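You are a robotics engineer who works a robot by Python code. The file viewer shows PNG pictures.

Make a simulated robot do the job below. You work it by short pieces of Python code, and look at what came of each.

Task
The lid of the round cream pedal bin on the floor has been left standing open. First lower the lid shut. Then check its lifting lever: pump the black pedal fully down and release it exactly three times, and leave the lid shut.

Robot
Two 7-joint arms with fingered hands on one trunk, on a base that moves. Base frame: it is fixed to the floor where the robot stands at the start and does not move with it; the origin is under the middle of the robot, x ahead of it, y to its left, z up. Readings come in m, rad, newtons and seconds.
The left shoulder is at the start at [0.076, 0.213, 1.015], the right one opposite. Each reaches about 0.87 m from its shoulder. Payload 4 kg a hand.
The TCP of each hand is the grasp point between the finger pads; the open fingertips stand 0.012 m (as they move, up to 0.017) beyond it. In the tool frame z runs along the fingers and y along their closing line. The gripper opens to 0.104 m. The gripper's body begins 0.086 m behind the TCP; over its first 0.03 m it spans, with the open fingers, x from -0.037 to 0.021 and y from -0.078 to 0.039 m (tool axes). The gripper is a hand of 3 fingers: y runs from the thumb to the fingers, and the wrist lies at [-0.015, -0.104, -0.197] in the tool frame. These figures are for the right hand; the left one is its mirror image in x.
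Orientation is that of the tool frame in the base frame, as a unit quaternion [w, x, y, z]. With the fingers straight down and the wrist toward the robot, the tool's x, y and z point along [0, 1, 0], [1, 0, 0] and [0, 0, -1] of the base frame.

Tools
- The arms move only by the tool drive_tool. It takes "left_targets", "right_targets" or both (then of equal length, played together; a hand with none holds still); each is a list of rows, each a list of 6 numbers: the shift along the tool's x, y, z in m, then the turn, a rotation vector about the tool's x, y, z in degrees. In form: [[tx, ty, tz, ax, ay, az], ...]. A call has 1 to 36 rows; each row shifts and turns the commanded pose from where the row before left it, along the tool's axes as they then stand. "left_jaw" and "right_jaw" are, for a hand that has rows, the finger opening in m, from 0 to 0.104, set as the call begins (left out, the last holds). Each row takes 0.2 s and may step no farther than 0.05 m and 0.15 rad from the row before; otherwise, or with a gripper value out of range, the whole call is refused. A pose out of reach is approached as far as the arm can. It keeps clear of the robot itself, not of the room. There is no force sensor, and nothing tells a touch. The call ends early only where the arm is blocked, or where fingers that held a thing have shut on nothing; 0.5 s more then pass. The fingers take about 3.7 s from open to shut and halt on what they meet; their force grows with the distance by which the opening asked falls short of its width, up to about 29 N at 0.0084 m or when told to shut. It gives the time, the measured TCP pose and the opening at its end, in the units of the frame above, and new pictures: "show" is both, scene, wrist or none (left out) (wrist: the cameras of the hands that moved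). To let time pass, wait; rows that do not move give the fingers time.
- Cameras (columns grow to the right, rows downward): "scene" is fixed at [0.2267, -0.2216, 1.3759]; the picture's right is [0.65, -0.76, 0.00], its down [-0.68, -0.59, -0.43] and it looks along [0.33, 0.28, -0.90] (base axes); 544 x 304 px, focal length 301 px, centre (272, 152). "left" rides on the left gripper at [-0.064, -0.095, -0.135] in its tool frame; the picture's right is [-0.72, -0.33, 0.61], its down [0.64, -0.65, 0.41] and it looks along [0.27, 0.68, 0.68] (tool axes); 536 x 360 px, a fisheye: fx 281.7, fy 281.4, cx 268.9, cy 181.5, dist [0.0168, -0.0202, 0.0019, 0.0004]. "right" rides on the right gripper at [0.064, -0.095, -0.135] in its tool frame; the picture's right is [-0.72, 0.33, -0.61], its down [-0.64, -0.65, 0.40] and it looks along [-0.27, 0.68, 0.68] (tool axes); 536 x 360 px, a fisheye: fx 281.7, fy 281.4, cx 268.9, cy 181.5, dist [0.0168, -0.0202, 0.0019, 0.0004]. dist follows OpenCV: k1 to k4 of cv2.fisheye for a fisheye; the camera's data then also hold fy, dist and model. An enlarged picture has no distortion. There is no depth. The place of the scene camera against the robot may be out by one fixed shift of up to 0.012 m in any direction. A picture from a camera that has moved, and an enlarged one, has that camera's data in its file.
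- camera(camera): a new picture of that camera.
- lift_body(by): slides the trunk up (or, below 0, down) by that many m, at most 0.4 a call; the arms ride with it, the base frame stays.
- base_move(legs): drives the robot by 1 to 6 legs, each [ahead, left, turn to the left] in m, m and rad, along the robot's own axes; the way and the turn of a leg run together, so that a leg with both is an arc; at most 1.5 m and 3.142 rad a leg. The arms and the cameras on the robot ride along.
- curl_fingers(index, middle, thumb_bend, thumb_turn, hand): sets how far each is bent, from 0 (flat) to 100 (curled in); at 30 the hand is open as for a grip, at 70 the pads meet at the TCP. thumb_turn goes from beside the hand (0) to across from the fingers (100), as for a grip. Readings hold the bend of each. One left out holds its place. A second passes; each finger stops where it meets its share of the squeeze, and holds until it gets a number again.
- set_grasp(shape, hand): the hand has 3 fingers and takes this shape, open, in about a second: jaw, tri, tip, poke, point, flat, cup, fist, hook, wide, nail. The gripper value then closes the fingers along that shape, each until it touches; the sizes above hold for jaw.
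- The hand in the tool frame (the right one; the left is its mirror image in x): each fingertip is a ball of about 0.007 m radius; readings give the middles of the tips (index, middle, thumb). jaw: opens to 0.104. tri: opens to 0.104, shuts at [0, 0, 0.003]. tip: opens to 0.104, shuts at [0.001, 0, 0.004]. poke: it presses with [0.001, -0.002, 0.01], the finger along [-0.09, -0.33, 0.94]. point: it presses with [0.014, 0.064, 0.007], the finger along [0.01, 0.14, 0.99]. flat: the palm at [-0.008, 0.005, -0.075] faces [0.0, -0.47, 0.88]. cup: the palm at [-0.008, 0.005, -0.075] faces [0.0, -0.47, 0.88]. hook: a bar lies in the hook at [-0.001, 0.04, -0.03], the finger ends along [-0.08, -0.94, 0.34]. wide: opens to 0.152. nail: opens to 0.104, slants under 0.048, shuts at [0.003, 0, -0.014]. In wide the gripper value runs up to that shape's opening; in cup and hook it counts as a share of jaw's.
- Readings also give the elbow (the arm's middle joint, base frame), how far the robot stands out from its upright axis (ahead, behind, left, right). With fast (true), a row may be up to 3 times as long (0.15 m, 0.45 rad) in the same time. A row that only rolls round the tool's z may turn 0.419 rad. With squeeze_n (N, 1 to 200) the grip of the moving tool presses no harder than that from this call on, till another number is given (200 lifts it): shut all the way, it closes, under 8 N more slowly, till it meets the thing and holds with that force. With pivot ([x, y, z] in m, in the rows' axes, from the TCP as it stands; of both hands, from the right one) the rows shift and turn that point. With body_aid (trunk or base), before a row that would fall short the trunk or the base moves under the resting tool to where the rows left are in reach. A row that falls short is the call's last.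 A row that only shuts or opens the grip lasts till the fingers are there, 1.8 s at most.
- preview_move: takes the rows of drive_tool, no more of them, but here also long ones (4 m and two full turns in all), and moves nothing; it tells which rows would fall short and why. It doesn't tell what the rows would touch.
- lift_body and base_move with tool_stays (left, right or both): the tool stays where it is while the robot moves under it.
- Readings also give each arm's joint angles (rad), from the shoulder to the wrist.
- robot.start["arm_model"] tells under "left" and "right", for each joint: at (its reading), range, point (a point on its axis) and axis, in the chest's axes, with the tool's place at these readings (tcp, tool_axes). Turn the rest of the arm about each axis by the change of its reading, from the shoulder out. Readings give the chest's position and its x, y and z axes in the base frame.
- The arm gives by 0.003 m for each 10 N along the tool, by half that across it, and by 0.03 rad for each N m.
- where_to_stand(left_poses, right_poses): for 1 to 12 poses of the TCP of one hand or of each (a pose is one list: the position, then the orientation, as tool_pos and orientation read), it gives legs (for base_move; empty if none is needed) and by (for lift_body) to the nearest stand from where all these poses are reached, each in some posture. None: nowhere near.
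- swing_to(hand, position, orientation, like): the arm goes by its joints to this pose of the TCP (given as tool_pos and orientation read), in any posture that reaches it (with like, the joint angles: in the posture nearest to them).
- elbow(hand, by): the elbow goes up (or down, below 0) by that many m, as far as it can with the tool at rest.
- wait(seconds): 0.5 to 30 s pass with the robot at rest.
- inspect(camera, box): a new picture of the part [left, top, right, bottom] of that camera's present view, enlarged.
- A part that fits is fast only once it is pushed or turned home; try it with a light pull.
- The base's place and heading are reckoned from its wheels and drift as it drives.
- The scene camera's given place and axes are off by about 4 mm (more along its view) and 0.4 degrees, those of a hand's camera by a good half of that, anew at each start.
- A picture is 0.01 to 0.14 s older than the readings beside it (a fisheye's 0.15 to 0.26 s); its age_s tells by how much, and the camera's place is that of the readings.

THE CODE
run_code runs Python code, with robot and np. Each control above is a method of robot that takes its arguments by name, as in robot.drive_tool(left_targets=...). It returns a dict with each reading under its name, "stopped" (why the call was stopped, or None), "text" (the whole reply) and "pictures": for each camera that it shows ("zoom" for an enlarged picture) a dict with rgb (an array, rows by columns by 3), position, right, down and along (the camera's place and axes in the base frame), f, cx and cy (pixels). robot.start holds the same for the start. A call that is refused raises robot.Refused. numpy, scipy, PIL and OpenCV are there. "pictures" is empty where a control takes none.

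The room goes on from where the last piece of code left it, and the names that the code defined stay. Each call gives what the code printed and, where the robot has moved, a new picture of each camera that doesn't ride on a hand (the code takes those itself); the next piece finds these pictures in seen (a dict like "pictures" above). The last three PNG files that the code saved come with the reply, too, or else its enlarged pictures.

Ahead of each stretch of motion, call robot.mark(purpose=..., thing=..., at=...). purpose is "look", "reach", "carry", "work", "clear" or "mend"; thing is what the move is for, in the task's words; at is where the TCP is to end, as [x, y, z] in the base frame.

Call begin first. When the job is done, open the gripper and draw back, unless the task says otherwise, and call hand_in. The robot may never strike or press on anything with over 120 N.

Request:
begin()

```text
The code runs in /workdir/runs/start0.
time_s: 0.0
left_tool_pos: [0.4309, 0.1006, 0.8795]
left_orientation: [-0.002, 0.707, 0.707, 0.0]
left_finger_gap: 0.1035
left_shape: jaw
left_bend: [30.0, 30.0, 30.0, 97.0]
left_fingertips: [[-0.0066, 0.0579, 0.0037], [0.011, 0.0599, 0.0044], [0.0001, -0.0591, 0.0031]]
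left_joint angles: [2.852, 0.869, -2.541, 2.45, 1.422, -0.571, 1.883]
left_elbow: [0.1778, 0.2897, 1.3113]
right_tool_pos: [0.5125, -0.3337, 0.8795]
right_orientation: [-0.001, 0.707, 0.707, -0.001]
right_finger_gap: 0.1035
right_shape: jaw
right_bend: [30.0, 30.0, 30.0, 97.0]
right_fingertips: [[0.0066, 0.0577, 0.0026], [-0.0109, 0.0598, 0.0046], [0.0007, -0.0586, 0.0023]]
right_joint angles: [0.565, 1.602, -0.26, 2.131, -1.792, 1.285, -2.388]
right_elbow: [0.1547, -0.5344, 1.0091]
trunk travel left (down, up): [-0.391, 0.549]
robot x, y, heading: [-0.0042, -0.0023, 0.0]
stands out: [0.589, 0.34, 0.357, 0.606]
chest position: [0.0027, -0.0011, 0.9751]
chest axes: [[1.0, 0.0, -0.0018], [0.0, 1.0, 0.0013], [0.0018, -0.0013, 1.0]]
at 0 s; pictures: scene
```

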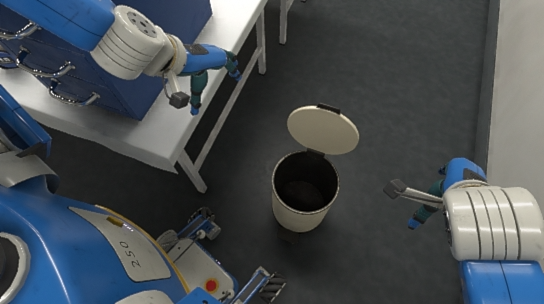

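```python
import numpy as np, json
from PIL import Image
print({k:(v if k not in('pictures','arm_model','text') else '...') for k,v in robot.start.items()})
print(robot.start['arm_model'])
p=robot.start['pictures']['scene']
print({k:v for k,v in p.items() if k!='rgb'})
r=robot.inspect(camera='scene',box=[240,90,390,260])
z=r['pictures']['zoom']; print(z['rgb'].shape,{k:v for k,v in z.items() if k!='rgb'})
Image.fromarray(z['rgb']).save('z.png')
for c in ['left','right']:
    r=robot.camera(camera=c); q=r['pictures'][c]; print({k:v for k,v in q.items() if k!='rgb'})
    Image.fromarray(q['rgb']).resize((1072,720),Image.LANCZOS).save(c+'.png')
```

```text
{'stopped': None, 'text': '...', 'time_s': 0.0, 'left_tool_pos': [0.4309, 0.1006, 0.8795], 'left_orientation': [-0.002, 0.707, 0.707, 0.0], 'left_finger_gap': 0.1035, 'left_shape': 'jaw', 'left_bend': [30.0, 30.0, 30.0, 97.0], 'left_fingertips': [[-0.0066, 0.0579, 0.0037], [0.011, 0.0599, 0.0044], [0.0001, -0.0591, 0.0031]], 'left_joint angles': [2.852, 0.869, -2.541, 2.45, 1.422, -0.571, 1.883], 'left_elbow': [0.1778, 0.2897, 1.3113], 'right_tool_pos': [0.5125, -0.3337, 0.8795], 'right_orientation': [-0.001, 0.707, 0.707, -0.001], 'right_finger_gap': 0.1035, 'right_shape': 'jaw', 'right_bend': [30.0, 30.0, 30.0, 97.0], 'right_fingertips': [[0.0066, 0.0577, 0.0026], [-0.0109, 0.0598, 0.0046], [0.0007, -0.0586, 0.0023]], 'right_joint angles': [0.565, 1.602, -0.26, 2.131, -1.792, 1.285, -2.388], 'right_elbow': [0.1547, -0.5344, 1.0091], 'trunk travel left (down, up)': [-0.391, 0.549], 'robot x, y, heading': [-0.0042, -0.0023, 0.0], 'stands out': [0.589, 0.34, 0.357, 0.606], 'chest position': [0.0027, -0.0011, 0.9751], 'chest axes': [[1.0, 0.0, -0.0018], [0.0, 1.0, 0.0013], [0.0018, -0.0013, 1.0]], 'pictures': '...', 'arm_model':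 '...'}
{'left': {'at': [2.85257, 0.87005, -2.5412, 2.45079, 1.42314, -0.57037, 1.88391], 'range': [[-1.15192, 2.96706], [-0.40143, 2.56563], [-2.56563, 2.56563], [0.03491, 2.51327], [-2.86234, 2.86234], [-2.00713, 2.00713], [-3.00197, 3.00197]], 'point': [[0.0682, 0.1563, 0.0008], [0.074, 0.2143, 0.0394], [0.0969, 0.2411, 0.1288], [0.1766, 0.2892, 0.3347], [0.2399, 0.2309, 0.2716], [0.3217, 0.1189, 0.1039], [0.3549, 0.1189, 0.0601]], 'axis': [[0.0005, -0.9557, -0.2943], [-0.959, -0.0839, 0.2706], [-0.2382, -0.2783, -0.9305], [0.4153, 0.8369, -0.3566], [-0.3757, 0.5148, 0.7706], [-0.7584, 0.3071, -0.5749], [-0.6038, 0.0011, 0.7971]], 'slides': [False, False, False, False, False, False, False], 'tcp': [0.4267, 0.1035, -0.093], 'tool_axes': [[-0.0001, 1.0, -0.0014], [1.0, 0.0001, 0.0025], [0.0025, -0.0014, -1.0]]}, 'right': {'at': [0.56618, 1.60256, -0.25988, 2.13157, -1.79263, 1.28421, -2.38726], 'range': [[-1.15192, 2.96706], [-0.40143, 2.56563], [-2.56563, 2.56563], [0.03491, 2.51327], [-2.86234, 2.86234], [-2.00713, 2.00713], [-3.00197, 3.00197]], 'point': [[0.0682, -0.1537, 0.0012], [0.0793, -0.2228, 0.0044], [0.0929, -0.3175, 0.0114], [0.1532, -0.534, 0.036], [0.2464, -0.4892, 0.0623], [0.4047, -0.3461, 0.1049], [0.4379, -0.3461, 0.0611]], 'axis': [[-0.0005, -0.955, 0.2968], [-0.843, -0.1592, -0.5138], [0.142, -0.9872, 0.0728], [-0.2848, 0.0297, 0.9581], [0.7273, 0.6578, 0.1958], [-0.5465, 0.7277, -0.4145], [0.6038, -0.0006, -0.7971]], 'slides': [False, False, False, False, False, False, False], 'tcp': [0.5096, -0.3311, -0.0921], 'tool_axes': [[-0.001, 1.0, -0.0014], [1.0, 0.001, 0.0025], [0.0025, -0.0014, -1.0]]}}
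{'position': array([ 0.2267, -0.2216,  1.3759]), 'right': array([ 0.653 , -0.7574,  0.    ]), 'down': array([-0.6824, -0.5883, -0.4338]), 'along': array([ 0.3285,  0.2833, -0.901 ]), 'f': 301.3, 'cx': 272.0, 'cy': 152.0, 'age_s': 0.101}
(304, 544, 3) {'position': array([ 0.2267, -0.2216,  1.3759]), 'right': array([ 0.653 , -0.7574,  0.    ]), 'down': array([-0.6824, -0.5883, -0.4338]), 'along': array([ 0.3285,  0.2833, -0.901 ]), 'f': 538.8, 'cx': 195.1, 'cy': 110.9, 'age_s': 0.101}
{'position': array([0.3352, 0.0367, 1.0149]), 'right': array([-0.327 , -0.7188, -0.6136]), 'down': array([-0.6533,  0.6411, -0.4028]), 'along': array([ 0.6828,  0.2692, -0.6792]), 'f': 281.7, 'cx': 268.9, 'cy': 181.5, 'fy': 281.4, 'dist': array([ 0.0168, -0.0202,  0.0019,  0.0004]), 'model': 'fisheye', 'age_s': 0.194}
{'position': array([ 0.4184, -0.2705,  1.0143]), 'right': array([ 0.3277, -0.7198,  0.6119]), 'down': array([-0.6529, -0.6407, -0.4041]), 'along': array([ 0.683 , -0.2671, -0.6798]), 'f': 281.7, 'cx': 268.9, 'cy': 181.5, 'fy': 281.4, 'dist': array([ 0.0168, -0.0202,  0.0019,  0.0004]), 'model': 'fisheye', 'age_s': 0.217}
at 0 s; pictures: z.png, left.png, right.png
```

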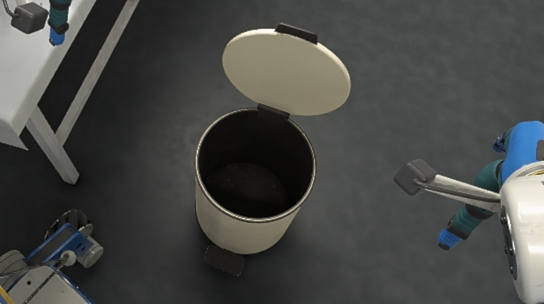

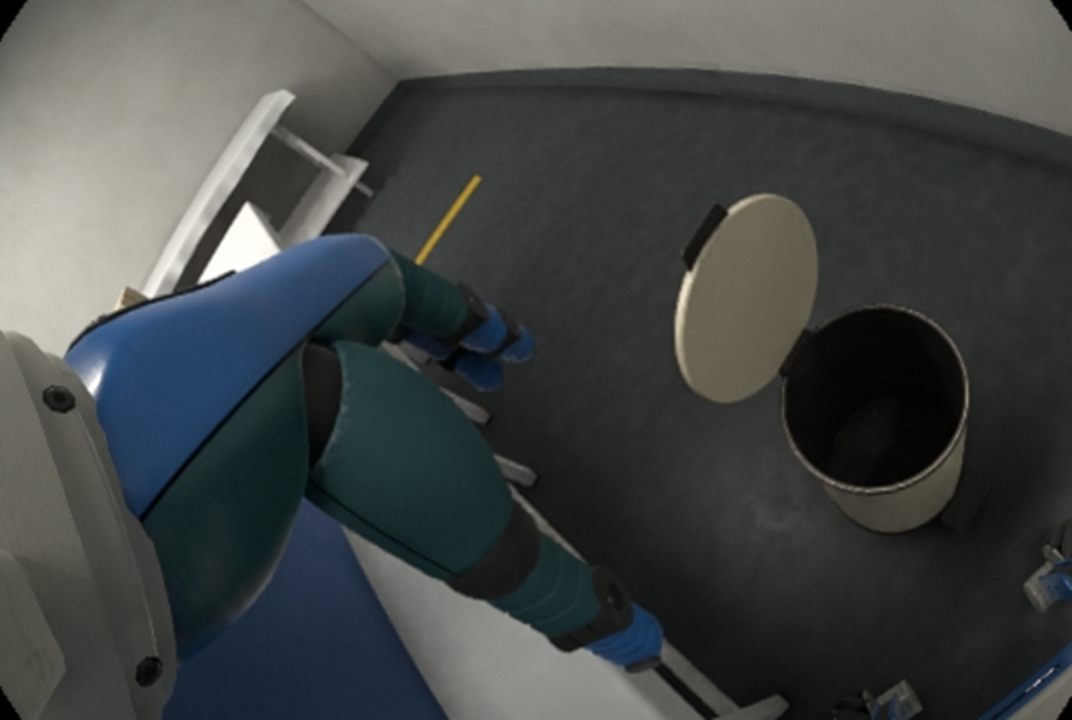

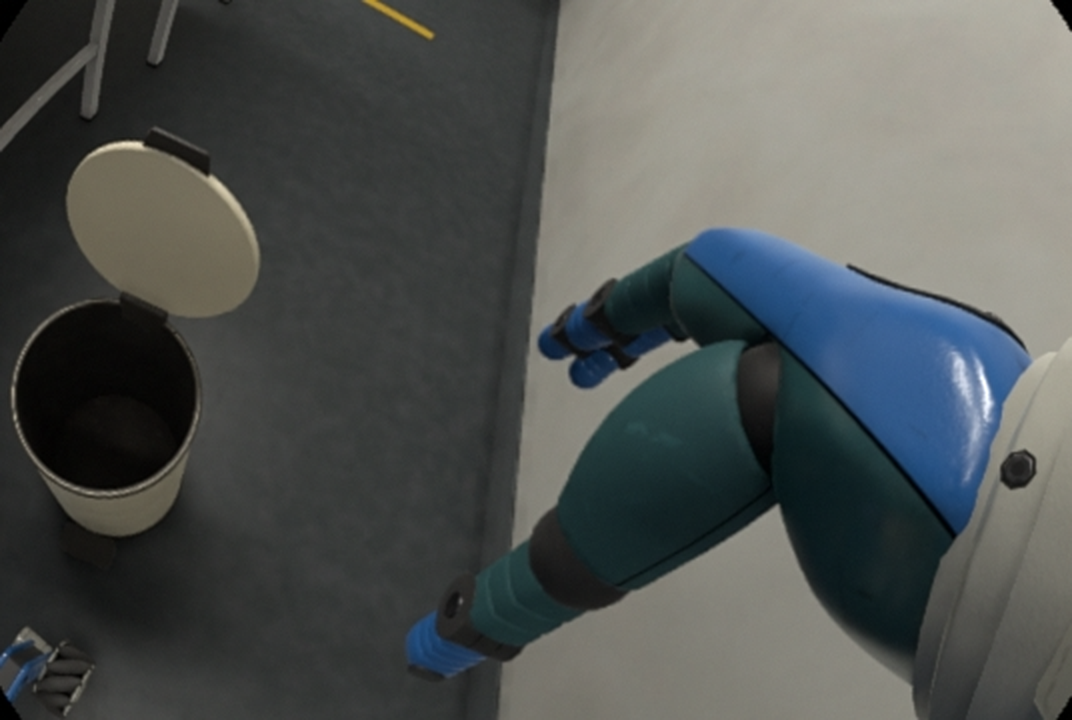

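```python
import cv2
def gam(a,g=0.6): return (255*(a/255.)**g).astype(np.uint8)
def zoom(cam,box):
    return robot.inspect(camera=cam,box=box)['pictures']['zoom']
def save(p,name,s=2,g=0.7):
    a=gam(p['rgb'],g); Image.fromarray(a).resize((a.shape[1]*s,a.shape[0]*s),Image.LANCZOS).save(name)
def ray(p,u,v):
    if p.get('model')=='fisheye':
        K=np.array([[p['f'],0,p['cx']],[0,p['fy'],p['cy']],[0,0,1.]])
        x,y=cv2.fisheye.undistortPoints(np.array([[[u,v]]],float),K,np.array(p['dist']))[0,0]
    else:
        x=(u-p['cx'])/p['f']; y=(v-p['cy'])/p.get('fy',p['f'])
    d=x*np.array(p['right'])+y*np.array(p['down'])+np.array(p['along'])
    return np.array(p['position']),d/np.linalg.norm(d)
def proj(p,X):
    X=np.atleast_2d(X)-np.array(p['position'])
    c=np.stack([X@np.array(p['right']),X@np.array(p['down']),X@np.array(p['along'])],1)
    if p.get('model')=='fisheye':
        r=np.hypot(c[:,0],c[:,1]); th=np.arctan2(r,c[:,2]); k=p['dist']
        td=th*(1+k[0]*th**2+k[1]*th**4+k[2]*th**6+k[3]*th**8)
        return np.stack([p['cx']+p['f']*td*c[:,0]/r,p['cy']+p['fy']*td*c[:,1]/r],1)
    return np.stack([p['cx']+p['f']*c[:,0]/c[:,2],p['cy']+p.get('fy',p['f'])*c[:,1]/c[:,2]],1)
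def tri(rays):
    A=np.zeros((3,3));b=np.zeros(3)
    for o,d in rays:
        M=np.eye(3)-np.outer(d,d);A+=M;b+=M@o
    X=np.linalg.solve(A,b)
    return X,[round(float(np.linalg.norm(np.cross(X-o,d))),4) for o,d in rays]
def onz(p,u,v,z):
    o,d=ray(p,u,v); return o+d*(z-o[2])/d[2]
Z={}
Z['s']=zoom('scene',[255,98,375,252])
Z['l']=zoom('left',[325,85,505,275])
Z['r']=zoom('right',[0,55,140,295])
for k in Z: save(Z[k],k+'.png'); print(k,Z[k]['rgb'].shape,{a:b for a,b in Z[k].items() if a!='rgb'})
```

```text
s (304, 544, 3) {'position': array([ 0.2267, -0.2216,  1.3759]), 'right': array([ 0.653 , -0.7574,  0.    ]), 'down': array([-0.6824, -0.5883, -0.4338]), 'along': array([ 0.3285,  0.2833, -0.901 ]), 'f': 594.8, 'cx': 187.1, 'cy': 106.6, 'age_s': 0.101}
l (536, 536, 3) {'position': array([0.3352, 0.0367, 1.0149]), 'right': array([-0.327 , -0.7188, -0.6136]), 'down': array([-0.6533,  0.6411, -0.4028]), 'along': array([ 0.6828,  0.2692, -0.6792]), 'f': 549.6, 'cx': -111.0, 'cy': 272.5, 'age_s': 0.194}
r (536, 536, 3) {'position': array([ 0.4184, -0.2705,  1.0143]), 'right': array([ 0.3277, -0.7198,  0.6119]), 'down': array([-0.6529, -0.6407, -0.4041]), 'along': array([ 0.683 , -0.2671, -0.6798]), 'f': 377.6, 'cx': 664.4, 'cy': 286.0, 'age_s': 0.217}
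at 0 s; pictures: s.png, l.png, r.png
```

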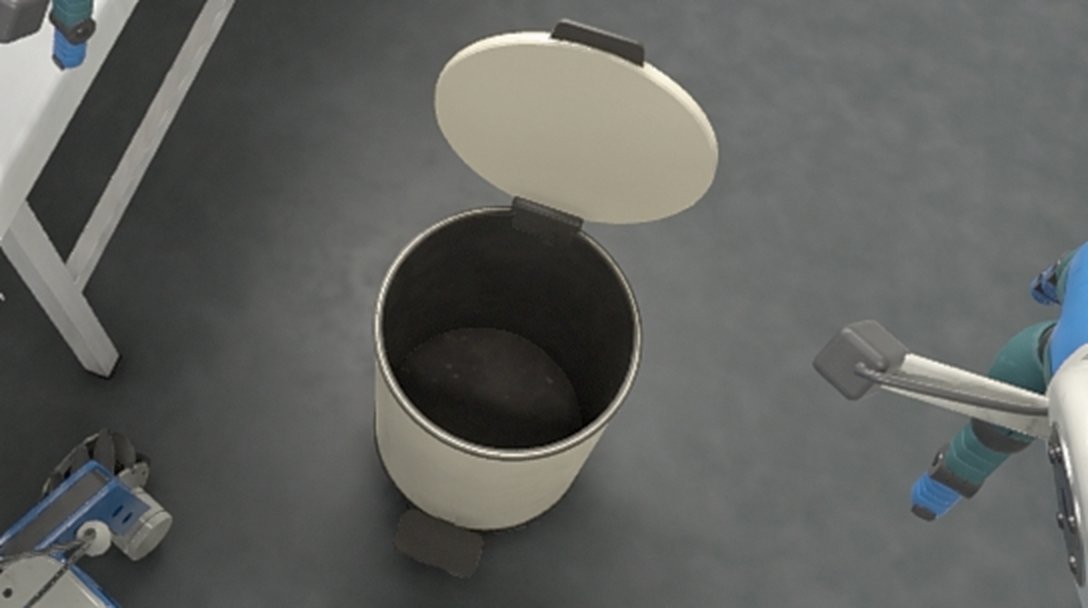

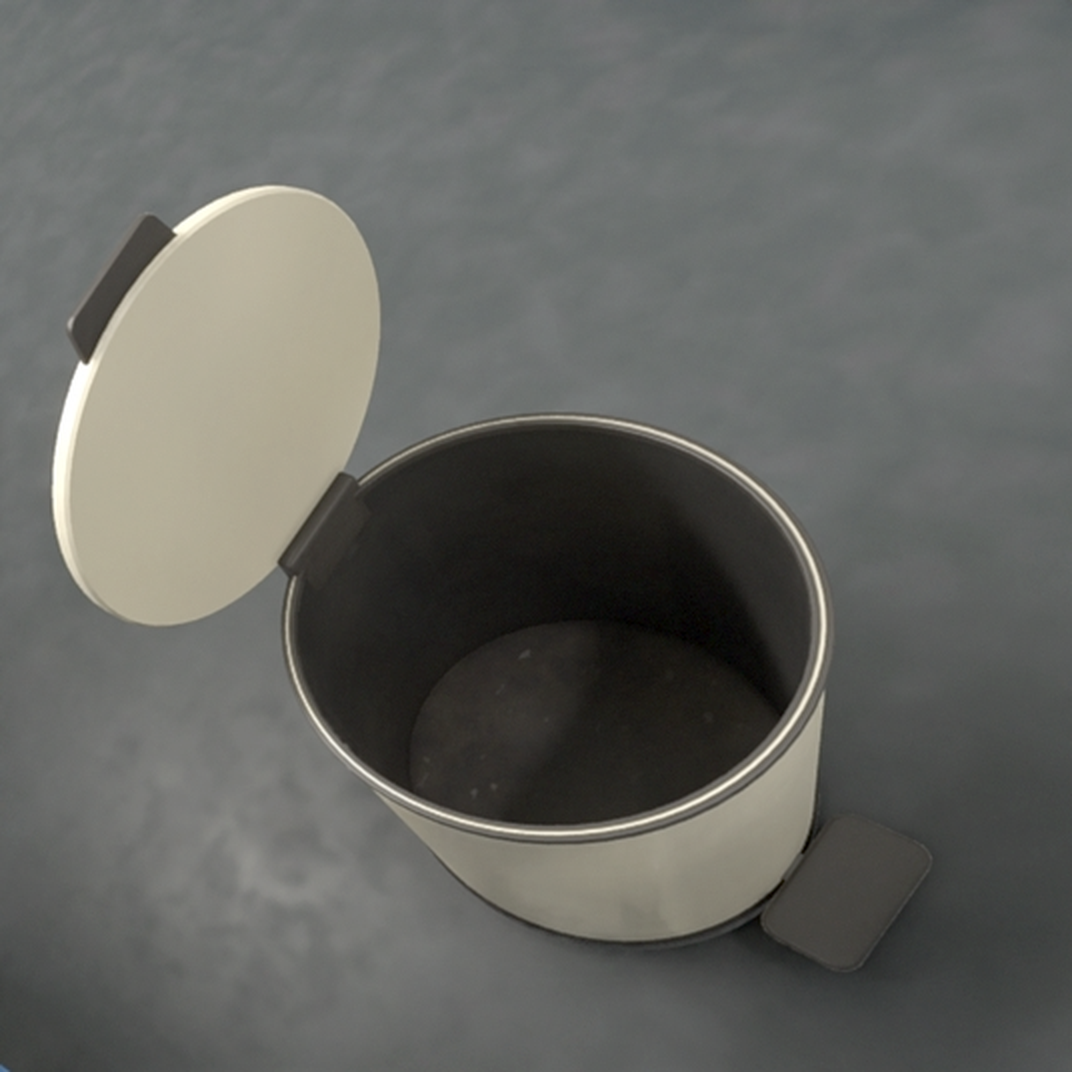

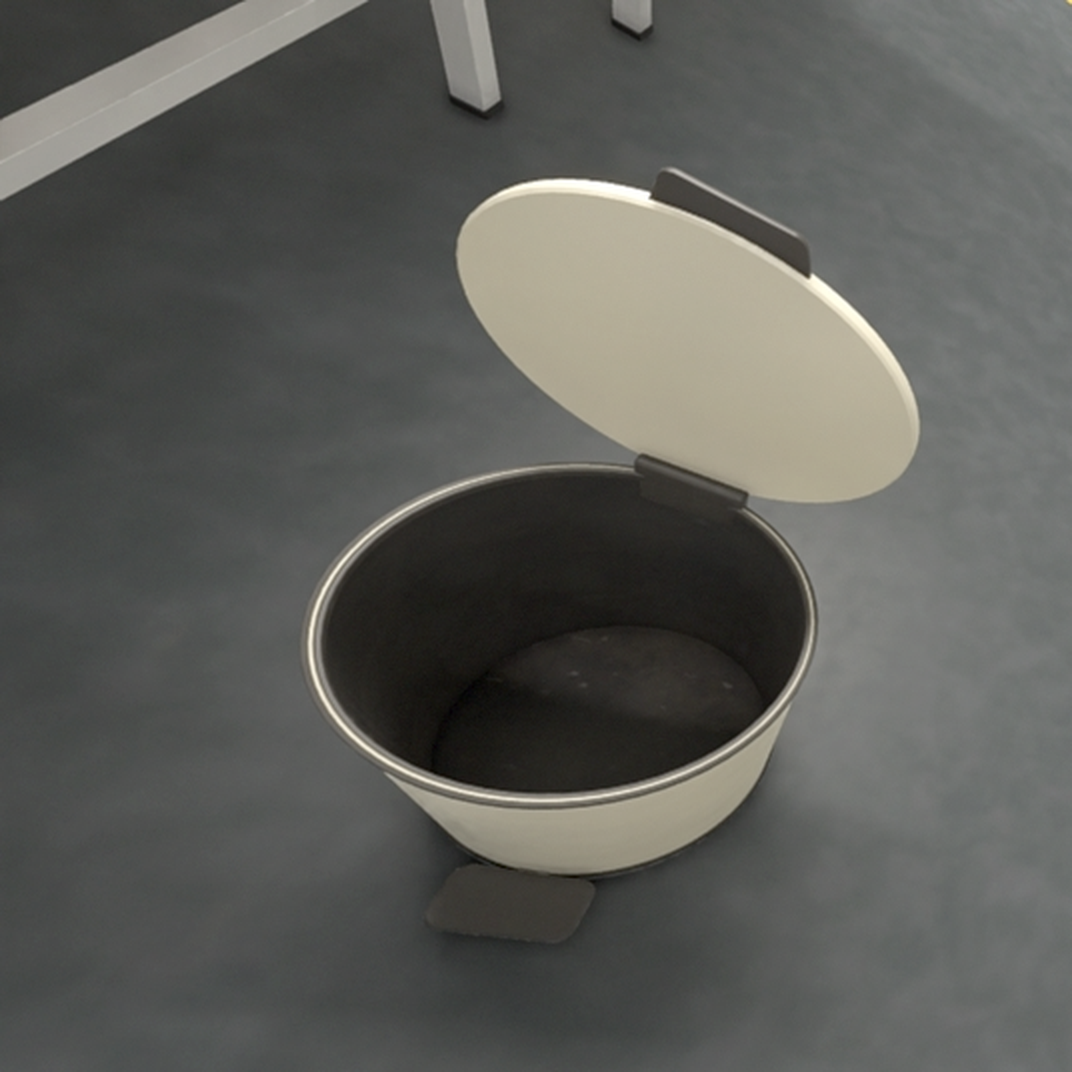

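```python
def T(**k):
    return tri([ray(Z[c],(uv[0]+.5)/2-.5,(uv[1]+.5)/2-.5) for c,uv in k.items()])
F=dict(tabL=dict(s=(561,19),l=(68,325),r=(665,167)),tabR=dict(s=(643,44),l=(149,212),r=(809,240)),
tabbL=dict(s=(551,37),l=(86,363),r=(650,198)),tabbR=dict(s=(643,66),l=(176,235),r=(809,277)),
hL=dict(s=(515,200),l=(283,565),r=(638,458)),hR=dict(s=(583,222),l=(349,476),r=(748,496)),
pBL=dict(s=(409,507),l=(755,922),r=(460,864)),pFL=dict(s=(392,548),l=(848,977),r=(420,930)),pFR=dict(s=(470,579),l=(938,855),r=(565,946)),pBR=dict(s=(486,538),l=(845,808),r=(600,880)))
P={}
for k,v in F.items():
    X,e=T(**v);P[k]=X;print(k,X.round(4),e, T(l=v['l'],r=v['r'])[0].round(4))
from scipy.optimize import least_squares
rim=dict(s=[(378,330),(400,262),(470,212),(620,272),(640,335),(605,420),(505,456),(420,420)],
l=[(289,630),(420,447),(560,417),(720,462),(825,620),(760,765),(550,833),(380,783)],
r=[(311,650),(380,527),(560,466),(790,552),(812,630),(740,745),(550,799),(380,757)])
def res(x):
    o=[]
    for c in rim:
        for u,v in rim[c]:
            X=onz(Z[c],(u+.5)/2-.5,(v+.5)/2-.5,x[2]);o.append(np.hypot(X[0]-x[0],X[1]-x[1])-x[3])
    return o
s=least_squares(res,[.6,0,.3,.12]);print(s.x,np.round(s.fun,3))
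```

```text
tabL [0.7175 0.0132 0.6174] [0.005, 0.0024, 0.003] [0.7144 0.0111 0.6179]
tabR [ 0.7408 -0.0484  0.6166] [0.0055, 0.0036, 0.0019] [ 0.7384 -0.0507  0.6163]
tabbL [0.7146 0.0176 0.5919] [0.0052, 0.0021, 0.0035] [0.711  0.0159 0.5926]
tabbR [ 0.7405 -0.0537  0.5918] [0.0053, 0.0029, 0.0025] [ 0.7377 -0.0557  0.5917]
hL [0.6907 0.0039 0.3578] [0.0056, 0.0017, 0.0038] [0.6886 0.0029 0.3563]
hR [ 0.715  -0.0599  0.3561] [0.0062, 0.0039, 0.0024] [ 0.7133 -0.0614  0.3536]
pBL [ 0.456  -0.0707  0.0525] [0.006, 0.0023, 0.0053] [ 0.4542 -0.0711  0.0391]
pFL [ 0.4105 -0.086   0.0435] [0.0076, 0.0027, 0.0071] [ 0.4078 -0.0873  0.0235]
pFR [ 0.4405 -0.1719  0.0487] [0.0072, 0.0025, 0.0067] [ 0.4388 -0.175   0.029 ]
pBR [ 0.486  -0.1563  0.0551] [0.0049, 0.0041, 0.0025] [ 0.4851 -0.1579  0.0438]
[ 0.58938061 -0.0692109   0.34718111  0.11988562] [-0.001  0.001  0.007  0.004  0.001 -0.004 -0.006 -0.005 -0.002 -0.002
 -0.001 -0.001  0.001  0.003  0.001 -0.     0.001 -0.002 -0.003 -0.002
 -0.     0.004  0.003  0.003]
at 0 s; pictures: none, as the robot has not moved
```

```python
full={c:robot.camera(camera=c)['pictures'][c] for c in ['scene','left','right']}
def zoomat(cam,X,h,fp=None):
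    fp=fp or robot.camera(camera=cam)['pictures'][cam]
    u,v=proj(fp,X)[0]; H,W=fp['rgb'].shape[:2]
    return zoom(cam,[int(max(0,u-h)),int(max(0,v-h)),int(min(W,u+h)),int(min(H,v+h))])
pc=np.array([0.452,-0.121,0.04])
Z['ps']=zoomat('scene',pc,25);Z['pl']=zoomat('left',pc,30);Z['pr']=zoomat('right',pc,30)
for k in ['ps','pl','pr']: save(Z[k],k+'.png',2,0.55)
```

```text
at 0 s; pictures: ps.png, pl.png, pr.png
```

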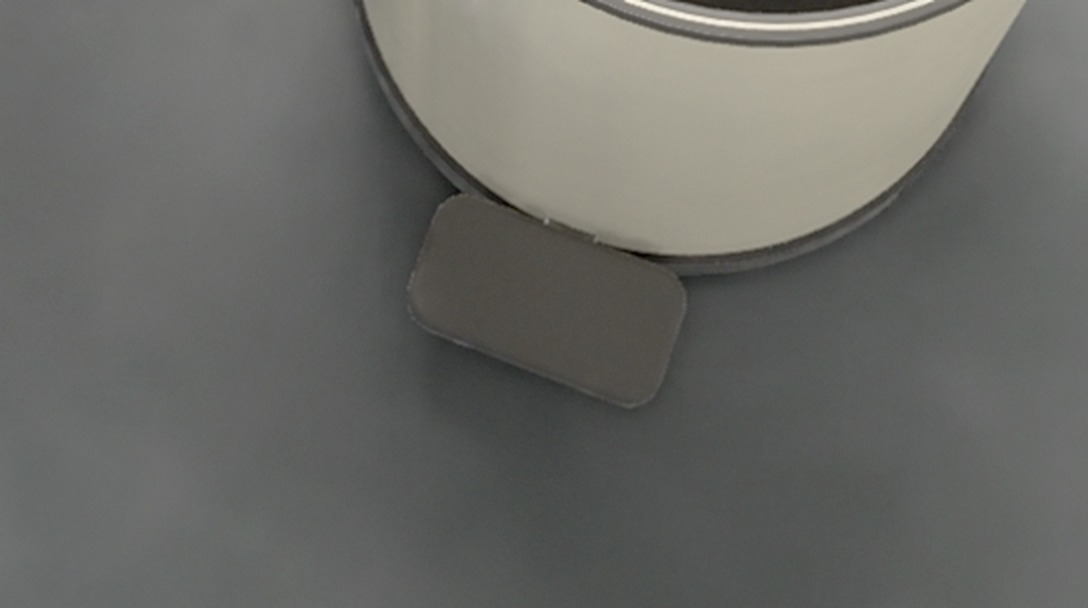

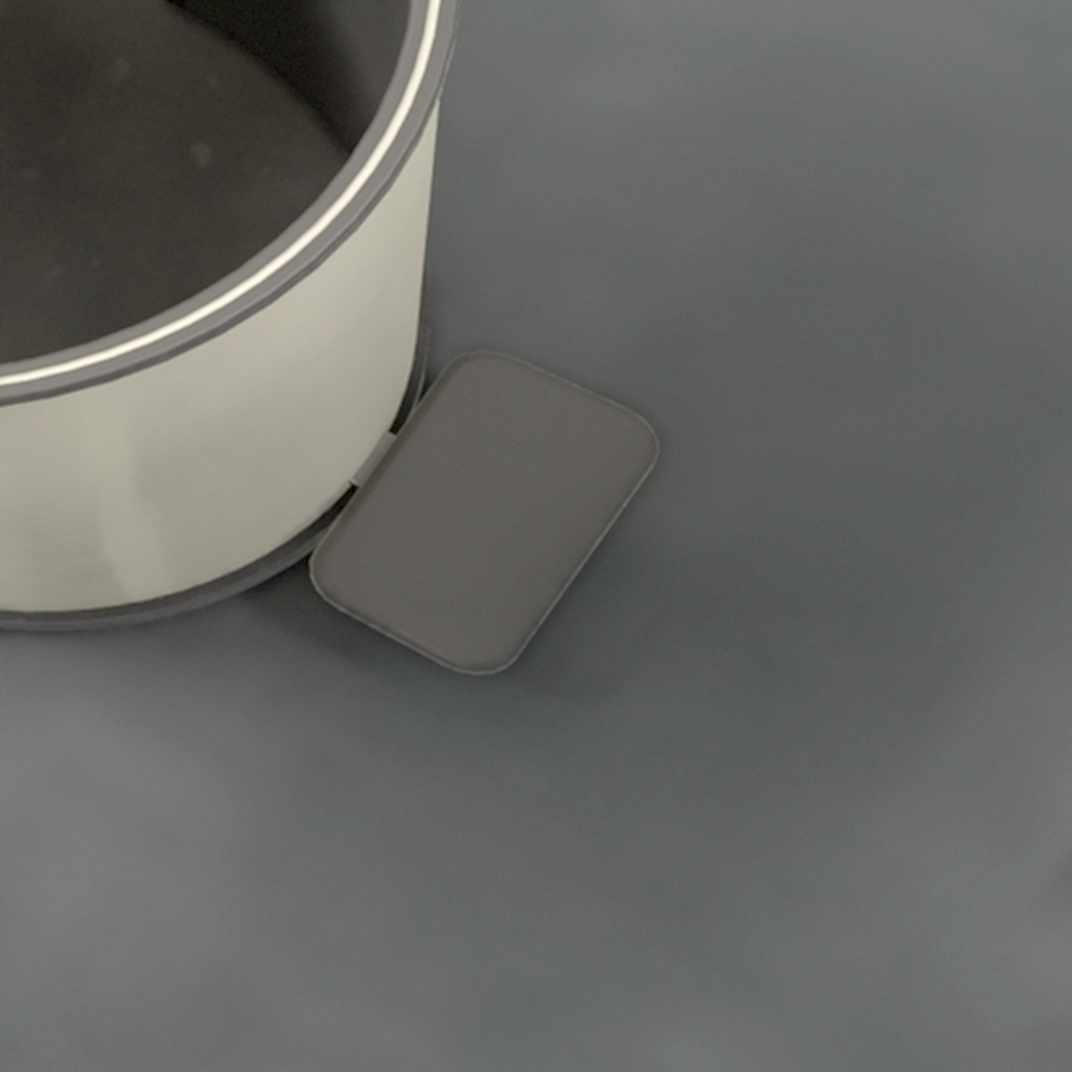

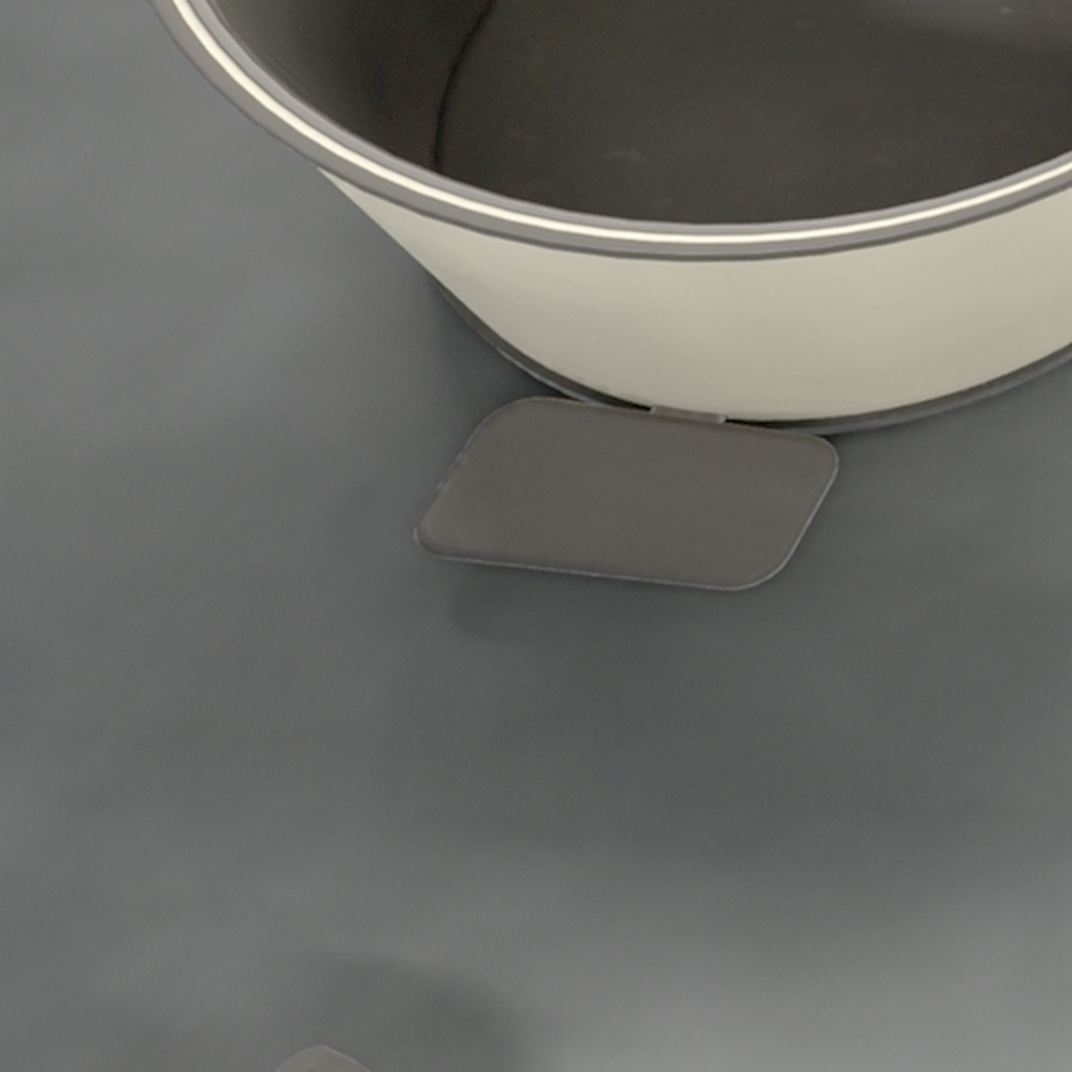

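```python
F2=dict(barL=dict(ps=(545,224),pl=(357,487),pr=(649,411)),barR=dict(ps=(597,242),pl=(397,437),pr=(724,423)),
pBL=dict(ps=(447,187),pl=(302,587),pr=(510,391)),pFL=dict(ps=(401,321),pl=(492,690),pr=(402,553)),pFR=dict(ps=(649,416),pl=(672,432),pr=(768,594)),pBR=dict(ps=(693,274),pl=(468,336),pr=(850,437)))
for k,v in F2.items():
    X,e=T(**v);P[k]=X;print(k,X.round(4),e, T(pl=v['pl'],pr=v['pr']))
S=full['scene']
for n,uv,z in [('leg1',(203,192),0),('leg2',(262,74),0),('leg3',(282,44),0),('wheelL',(207,209),0.1),('wheelR',(285,283),0.1),('wheelL2',(220,230),0.15),('wheelR2',(262,268),0.15),('wall',(476,150),0),('wall2',(490,0),0)]:
    print(n,onz(S,*uv,z).round(3))
for z in [.5,.6,.7,.75,.8]: print(z,onz(S,172,163,z).round(3),onz(S,266,0,z).round(3),onz(S,40,112,z).round(3))
save(S,'S.png',3,0.7)
Z['a']=zoom('scene',[0,0,280,200]);save(Z['a'],'a.png',2)
Z['b']=zoom('scene',[100,170,340,304]);save(Z['b'],'b.png',2)
```

```text
barL [ 0.4692 -0.1025  0.0419] [0.0055, 0.0025, 0.0043] (array([ 0.46772825, -0.10332044,  0.02938124]), [0.0009, 0.0009])
barR [ 0.4757 -0.1214  0.0425] [0.0063, 0.003, 0.0047] (array([ 0.47430992, -0.12281319,  0.02770291]), [0.0007, 0.0007])
pBL [ 0.4554 -0.0686  0.0444] [0.0063, 0.004, 0.0039] (array([ 0.45373767, -0.06940888,  0.02966112]), [0.0006, 0.0006])
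pFL [ 0.4093 -0.0856  0.0428] [0.0056, 0.0027, 0.0045] (array([ 0.40714008, -0.08622663,  0.02861339]), [0.001, 0.001])
pFR [ 0.4412 -0.1732  0.0456] [0.0055, 0.0022, 0.005] (array([ 0.43964164, -0.17525781,  0.03114949]), [0.0014, 0.0014])
pBR [ 0.4875 -0.1553  0.0541] [0.006, 0.0031, 0.0043] (array([ 0.48640617, -0.15725551,  0.03998796]), [0.0003, 0.0003])
leg1 [0.354 0.322 0.   ]
leg2 [ 1.07   0.582 -0.   ]
leg3 [1.324 0.644 0.   ]
wheelL [0.303 0.214 0.1  ]
wheelR [ 0.297 -0.228  0.1  ]
wheelL2 [0.274 0.095 0.15 ]
wheelR2 [ 0.277 -0.128  0.15 ]
wall [ 1.414 -0.567  0.   ]
wall2 [ 2.537 -0.157  0.   ]
0.5 [0.31  0.269 0.5  ] [1.074 0.543 0.5  ] [0.14  0.759 0.5  ]
0.6 [0.3   0.213 0.6  ] [0.977 0.455 0.6  ] [0.15  0.647 0.6  ]
0.7 [0.291 0.157 0.7  ] [0.88  0.368 0.7  ] [0.16  0.535 0.7  ]
0.75 [0.286 0.129 0.75 ] [0.832 0.324 0.75 ] [0.165 0.479 0.75 ]
0.8 [0.281 0.101 0.8  ] [0.784 0.281 0.8  ] [0.17  0.423 0.8  ]
at 0 s; pictures: S.png, a.png, b.png
```

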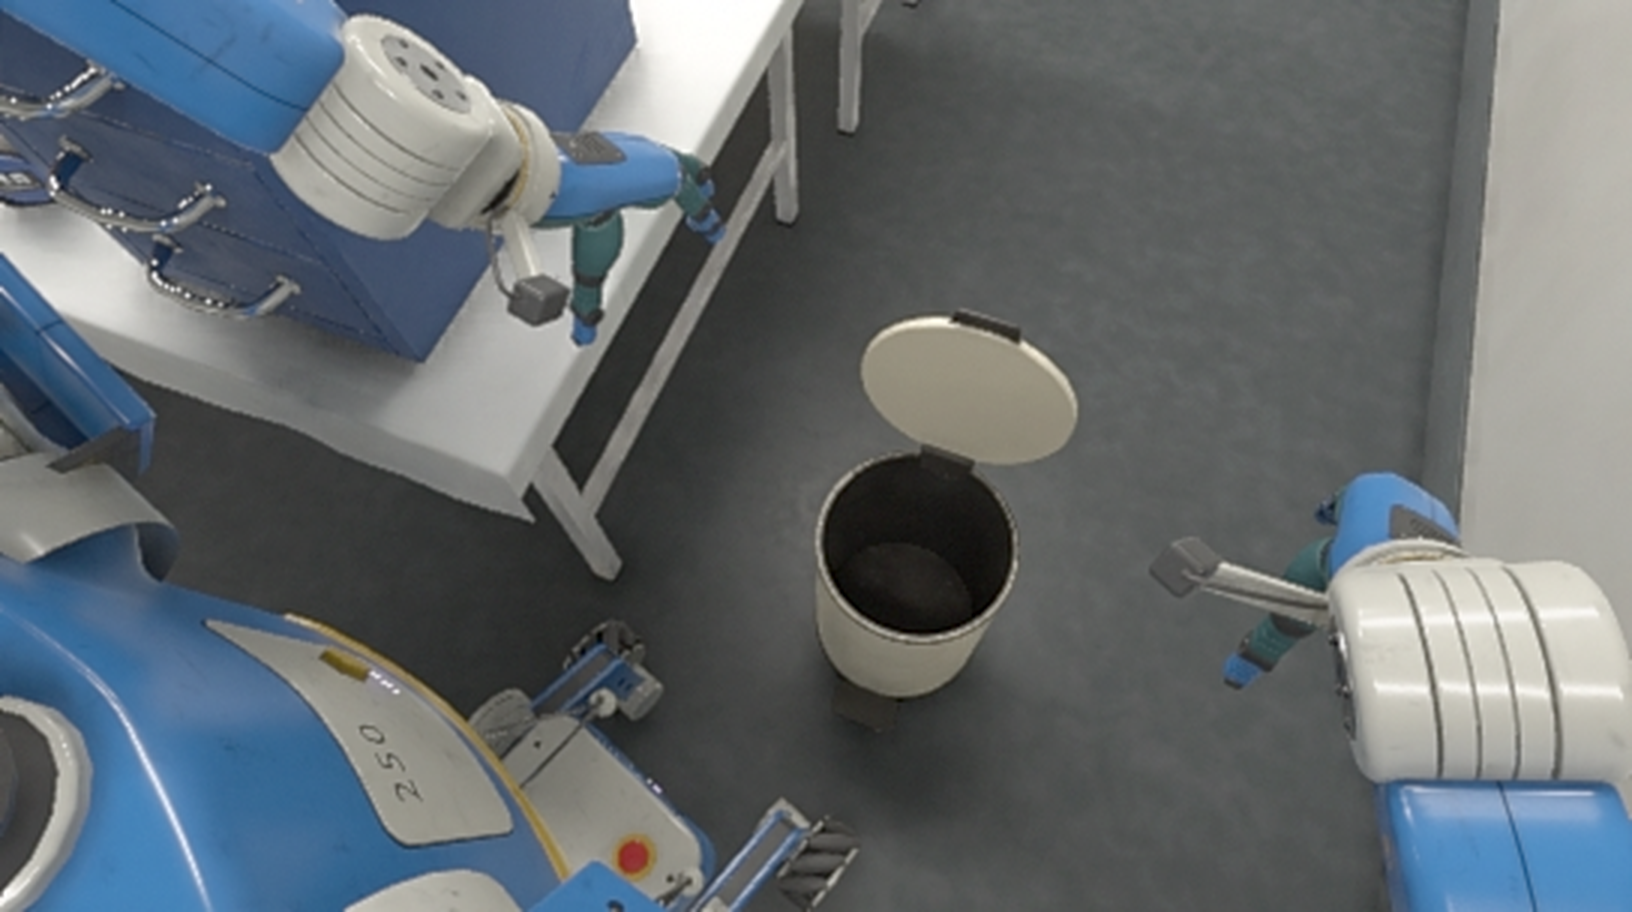

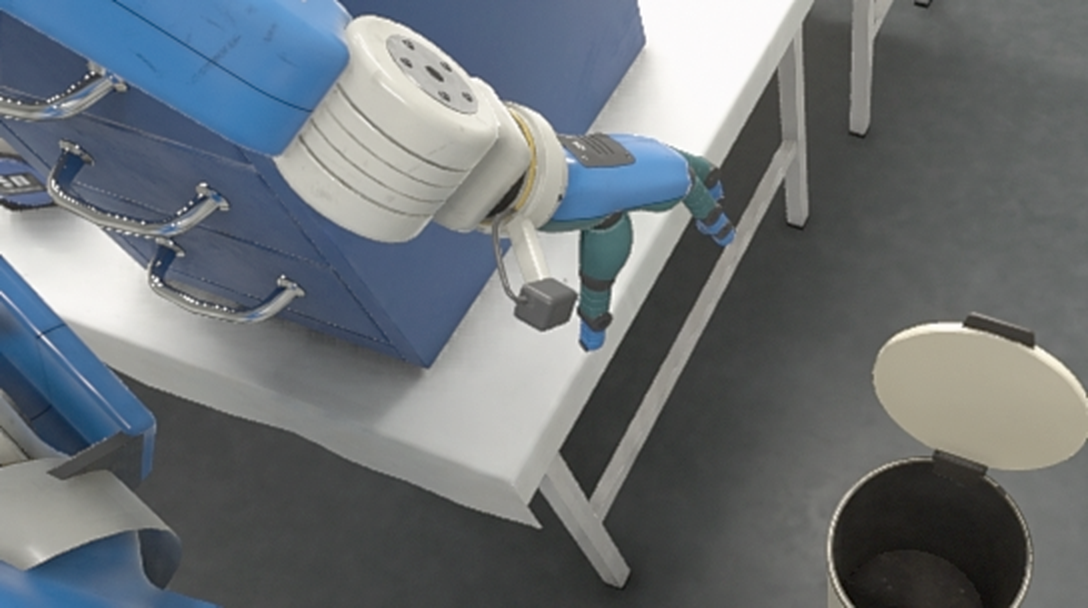

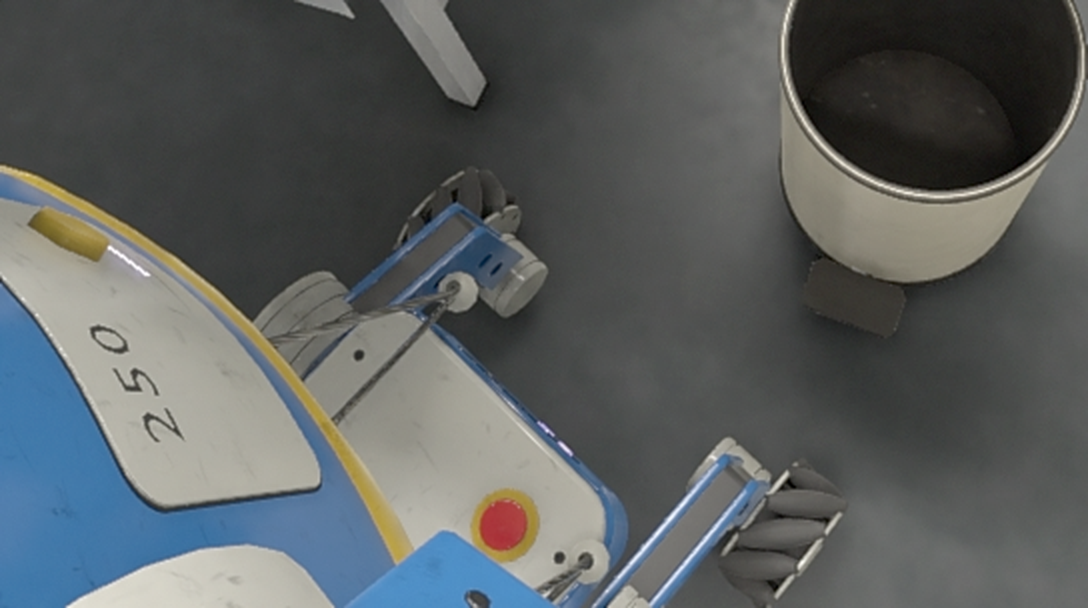

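```python
from scipy.spatial.transform import Rotation as R, Slerp
AM=robot.start['arm_model']['right']
at=np.array(AM['at']);pts=np.array(AM['point']);axs=np.array(AM['axis']);rng=np.array(AM['range'])
def fk(q):
    Rm=np.eye(3);t=np.zeros(3);J=[]
    for i in range(7):
        J.append(Rm@pts[i]+t)
        Ri=R.from_rotvec(axs[i]/np.linalg.norm(axs[i])*(q[i]-at[i])).as_matrix()
        t=Rm@(pts[i]-Ri@pts[i])+t;Rm=Rm@Ri
    return Rm@np.array(AM['tcp'])+t,Rm@np.array(AM['tool_axes']).T,np.array(J)
def ik(p,Rm,q0,chest):
    def f(q):
        a,b,_=fk(q);return np.r_[(a+chest-p)*10,R.from_matrix(b@Rm.T).as_rotvec()*2,0.02*(q-q0)]
    s=least_squares(f,np.clip(q0,rng[:,0]+.051,rng[:,1]-.051),bounds=(rng[:,0]+.05,rng[:,1]-.05))
    return s.x,np.linalg.norm(s.fun[:6])
yaw=np.radians(20.2);U=np.array([np.cos(yaw),np.sin(yaw),0]);V=np.array([-U[1],U[0],0]);W=np.array([0,0,1.])
Hn=np.array([0.701,-0.029,0.353])
def rad(th): th=np.radians(th);return -np.cos(th)*U+np.sin(th)*W
def nor(th): th=np.radians(th);return np.sin(th)*U+np.cos(th)*W
def Rl(th,be):
    be=np.radians(be);y=nor(th);z=-rad(th)*np.cos(be)+V*np.sin(be);return np.stack([np.cross(y,z),y,z],1)
def Rd(yawd,pitch=0):
    a=np.radians(yawd);y=np.array([np.cos(a),np.sin(a),0]);z=-W;M=np.stack([np.cross(y,z),y,z],1)
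    return M@R.from_rotvec([-np.radians(pitch),0,0]).as_matrix()
np.set_printoptions(precision=4,suppress=True,linewidth=160)
ch=np.array(robot.start['chest position'])
for be in [0,25,45]:
    q=at.copy();print('beta',be)
    for th,thh in [(96,96),(75,78),(50,57),(25,36),(0,15)]:
        q,e=ik(Hn+0.25*rad(th),Rl(thh,be),q,ch-[0,0,.2]);J=fk(q)[2]+ch-[0,0,.2]
        print(th,q.round(2),round(e,3),'elbow',J[3].round(2),'wrist',J[5].round(2))
    for yw in [50]:
      for zz in [.25,.1,.02]:
        q,e=ik(np.array([.44,-.125,zz]),Rd(yw,15),q,ch-[0,0,.38]);J=fk(q)[2]+ch-[0,0,.38]
        print(' ped',zz,q.round(2),round(e,3),'elbow',J[3].round(2),'wrist',J[5].round(2))
tc=np.array([0.726,-0.02,0.6])
Z['ts']=zoomat('scene',tc,25);Z['tl']=zoomat('left',tc,30);Z['tr']=zoomat('right',tc,30)
for k in ['ts','tl','tr']: save(Z[k],k+'.png',2,0.7)
```

```text
beta 0
96 [ 1.33  0.44 -0.84  1.05 -2.15  1.31 -2.73] 0.001 elbow [ 0.41 -0.26  0.74] wrist [ 0.65 -0.06  0.81]
75 [ 0.95  0.71 -0.74  1.83 -2.47  1.26 -2.41] 0.0 elbow [ 0.35 -0.37  0.67] wrist [ 0.51 -0.12  0.77]
50 [ 0.16  0.37 -0.27  2.23 -2.81  1.03 -2.95] 0.182 elbow [ 0.15 -0.33  0.48] wrist [ 0.38 -0.19  0.66]
25 [-0.24  0.55 -0.38  2.1  -2.81  0.09 -2.95] 0.379 elbow [ 0.02 -0.38  0.5 ] wrist [ 0.31 -0.24  0.5 ]
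0 [-0.15  0.44 -0.57  1.4  -2.81 -0.9  -2.95] 0.506 elbow [ 0.05 -0.35  0.48] wrist [ 0.29 -0.24  0.3 ]
 ped 0.25 [ 0.3   1.16 -0.79  2.24 -2.36  0.57 -2.9 ] 0.001 elbow [ 0.16 -0.5   0.46] wrist [ 0.35 -0.25  0.41]
 ped 0.1 [ 0.28  0.96 -1.04  1.84 -2.55  0.27 -2.95] 0.0 elbow [ 0.17 -0.47  0.41] wrist [ 0.35 -0.25  0.26]
 ped 0.02 [ 0.31  0.83 -1.16  1.55 -2.59  0.08 -2.95] 0.0 elbow [ 0.18 -0.44  0.38] wrist [ 0.35 -0.25  0.18]
beta 25
96 [ 1.22  0.47 -0.65  0.98 -1.88  1.21 -2.79] 0.001 elbow [ 0.4  -0.28  0.72] wrist [ 0.68 -0.14  0.78]
75 [ 0.78  0.69 -0.51  1.73 -2.11  1.03 -2.59] 0.0 elbow [ 0.32 -0.39  0.63] wrist [ 0.54 -0.19  0.74]
50 [ 0.23  0.75 -0.38  2.11 -2.35  0.61 -2.72] 0.0 elbow [ 0.17 -0.43  0.55] wrist [ 0.41 -0.24  0.63]
25 [-0.05  0.83 -0.59  1.98 -2.57 -0.22 -2.83] 0.0 elbow [ 0.08 -0.45  0.55] wrist [ 0.33 -0.27  0.48]
0 [ 0.02  0.6  -0.78  1.32 -2.8  -1.03 -2.85] 0.001 elbow [ 0.1  -0.39  0.5 ] wrist [ 0.32 -0.27  0.3 ]
 ped 0.25 [ 0.41  1.23 -0.94  2.24 -2.45  0.5  -2.74] 0.001 elbow [ 0.18 -0.51  0.49] wrist [ 0.35 -0.25  0.41]
 ped 0.1 [ 0.3   0.97 -1.07  1.84 -2.6   0.26 -2.87] 0.0 elbow [ 0.17 -0.47  0.41] wrist [ 0.35 -0.25  0.26]
 ped 0.02 [ 0.32  0.83 -1.17  1.55 -2.63  0.08 -2.91] 0.0 elbow [ 0.18 -0.44  0.38] wrist [ 0.35 -0.25  0.18]
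beta 45
96 [ 1.13  0.44 -0.49  0.87 -1.67  1.17 -2.88] 0.001 elbow [ 0.39 -0.28  0.69] wrist [ 0.69 -0.19  0.74]
75 [ 0.68  0.6  -0.36  1.57 -1.76  0.97 -2.83] 0.0 elbow [ 0.3  -0.37  0.59] wrist [ 0.57 -0.24  0.7 ]
50 [ 0.55  1.14 -0.89  1.98 -1.57  0.03 -2.95] 0.158 elbow [ 0.22 -0.49  0.67] wrist [ 0.44 -0.27  0.61]
25 [ 0.52  1.11 -1.3   1.76 -2.26 -0.76 -2.63] 0.001 elbow [ 0.21 -0.49  0.65] wrist [ 0.38 -0.31  0.45]
0 [ 0.43  0.71 -1.37  1.07 -2.49 -1.39 -2.7 ] 0.001 elbow [ 0.21 -0.4   0.55] wrist [ 0.38 -0.31  0.29]
 ped 0.25 [ 0.61  1.3  -1.17  2.25 -2.63  0.42 -2.48] 0.001 elbow [ 0.2  -0.51  0.53] wrist [ 0.35 -0.25  0.41]
 ped 0.1 [ 0.38  1.   -1.17  1.85 -2.81  0.23 -2.61] 0.0 elbow [ 0.19 -0.47  0.43] wrist [ 0.35 -0.25  0.26]
 ped 0.02 [ 0.33  0.84 -1.19  1.55 -2.81  0.07 -2.71] 0.0 elbow [ 0.18 -0.44  0.38] wrist [ 0.35 -0.25  0.18]
at 0 s; pictures: ts.png, tl.png, tr.png
```

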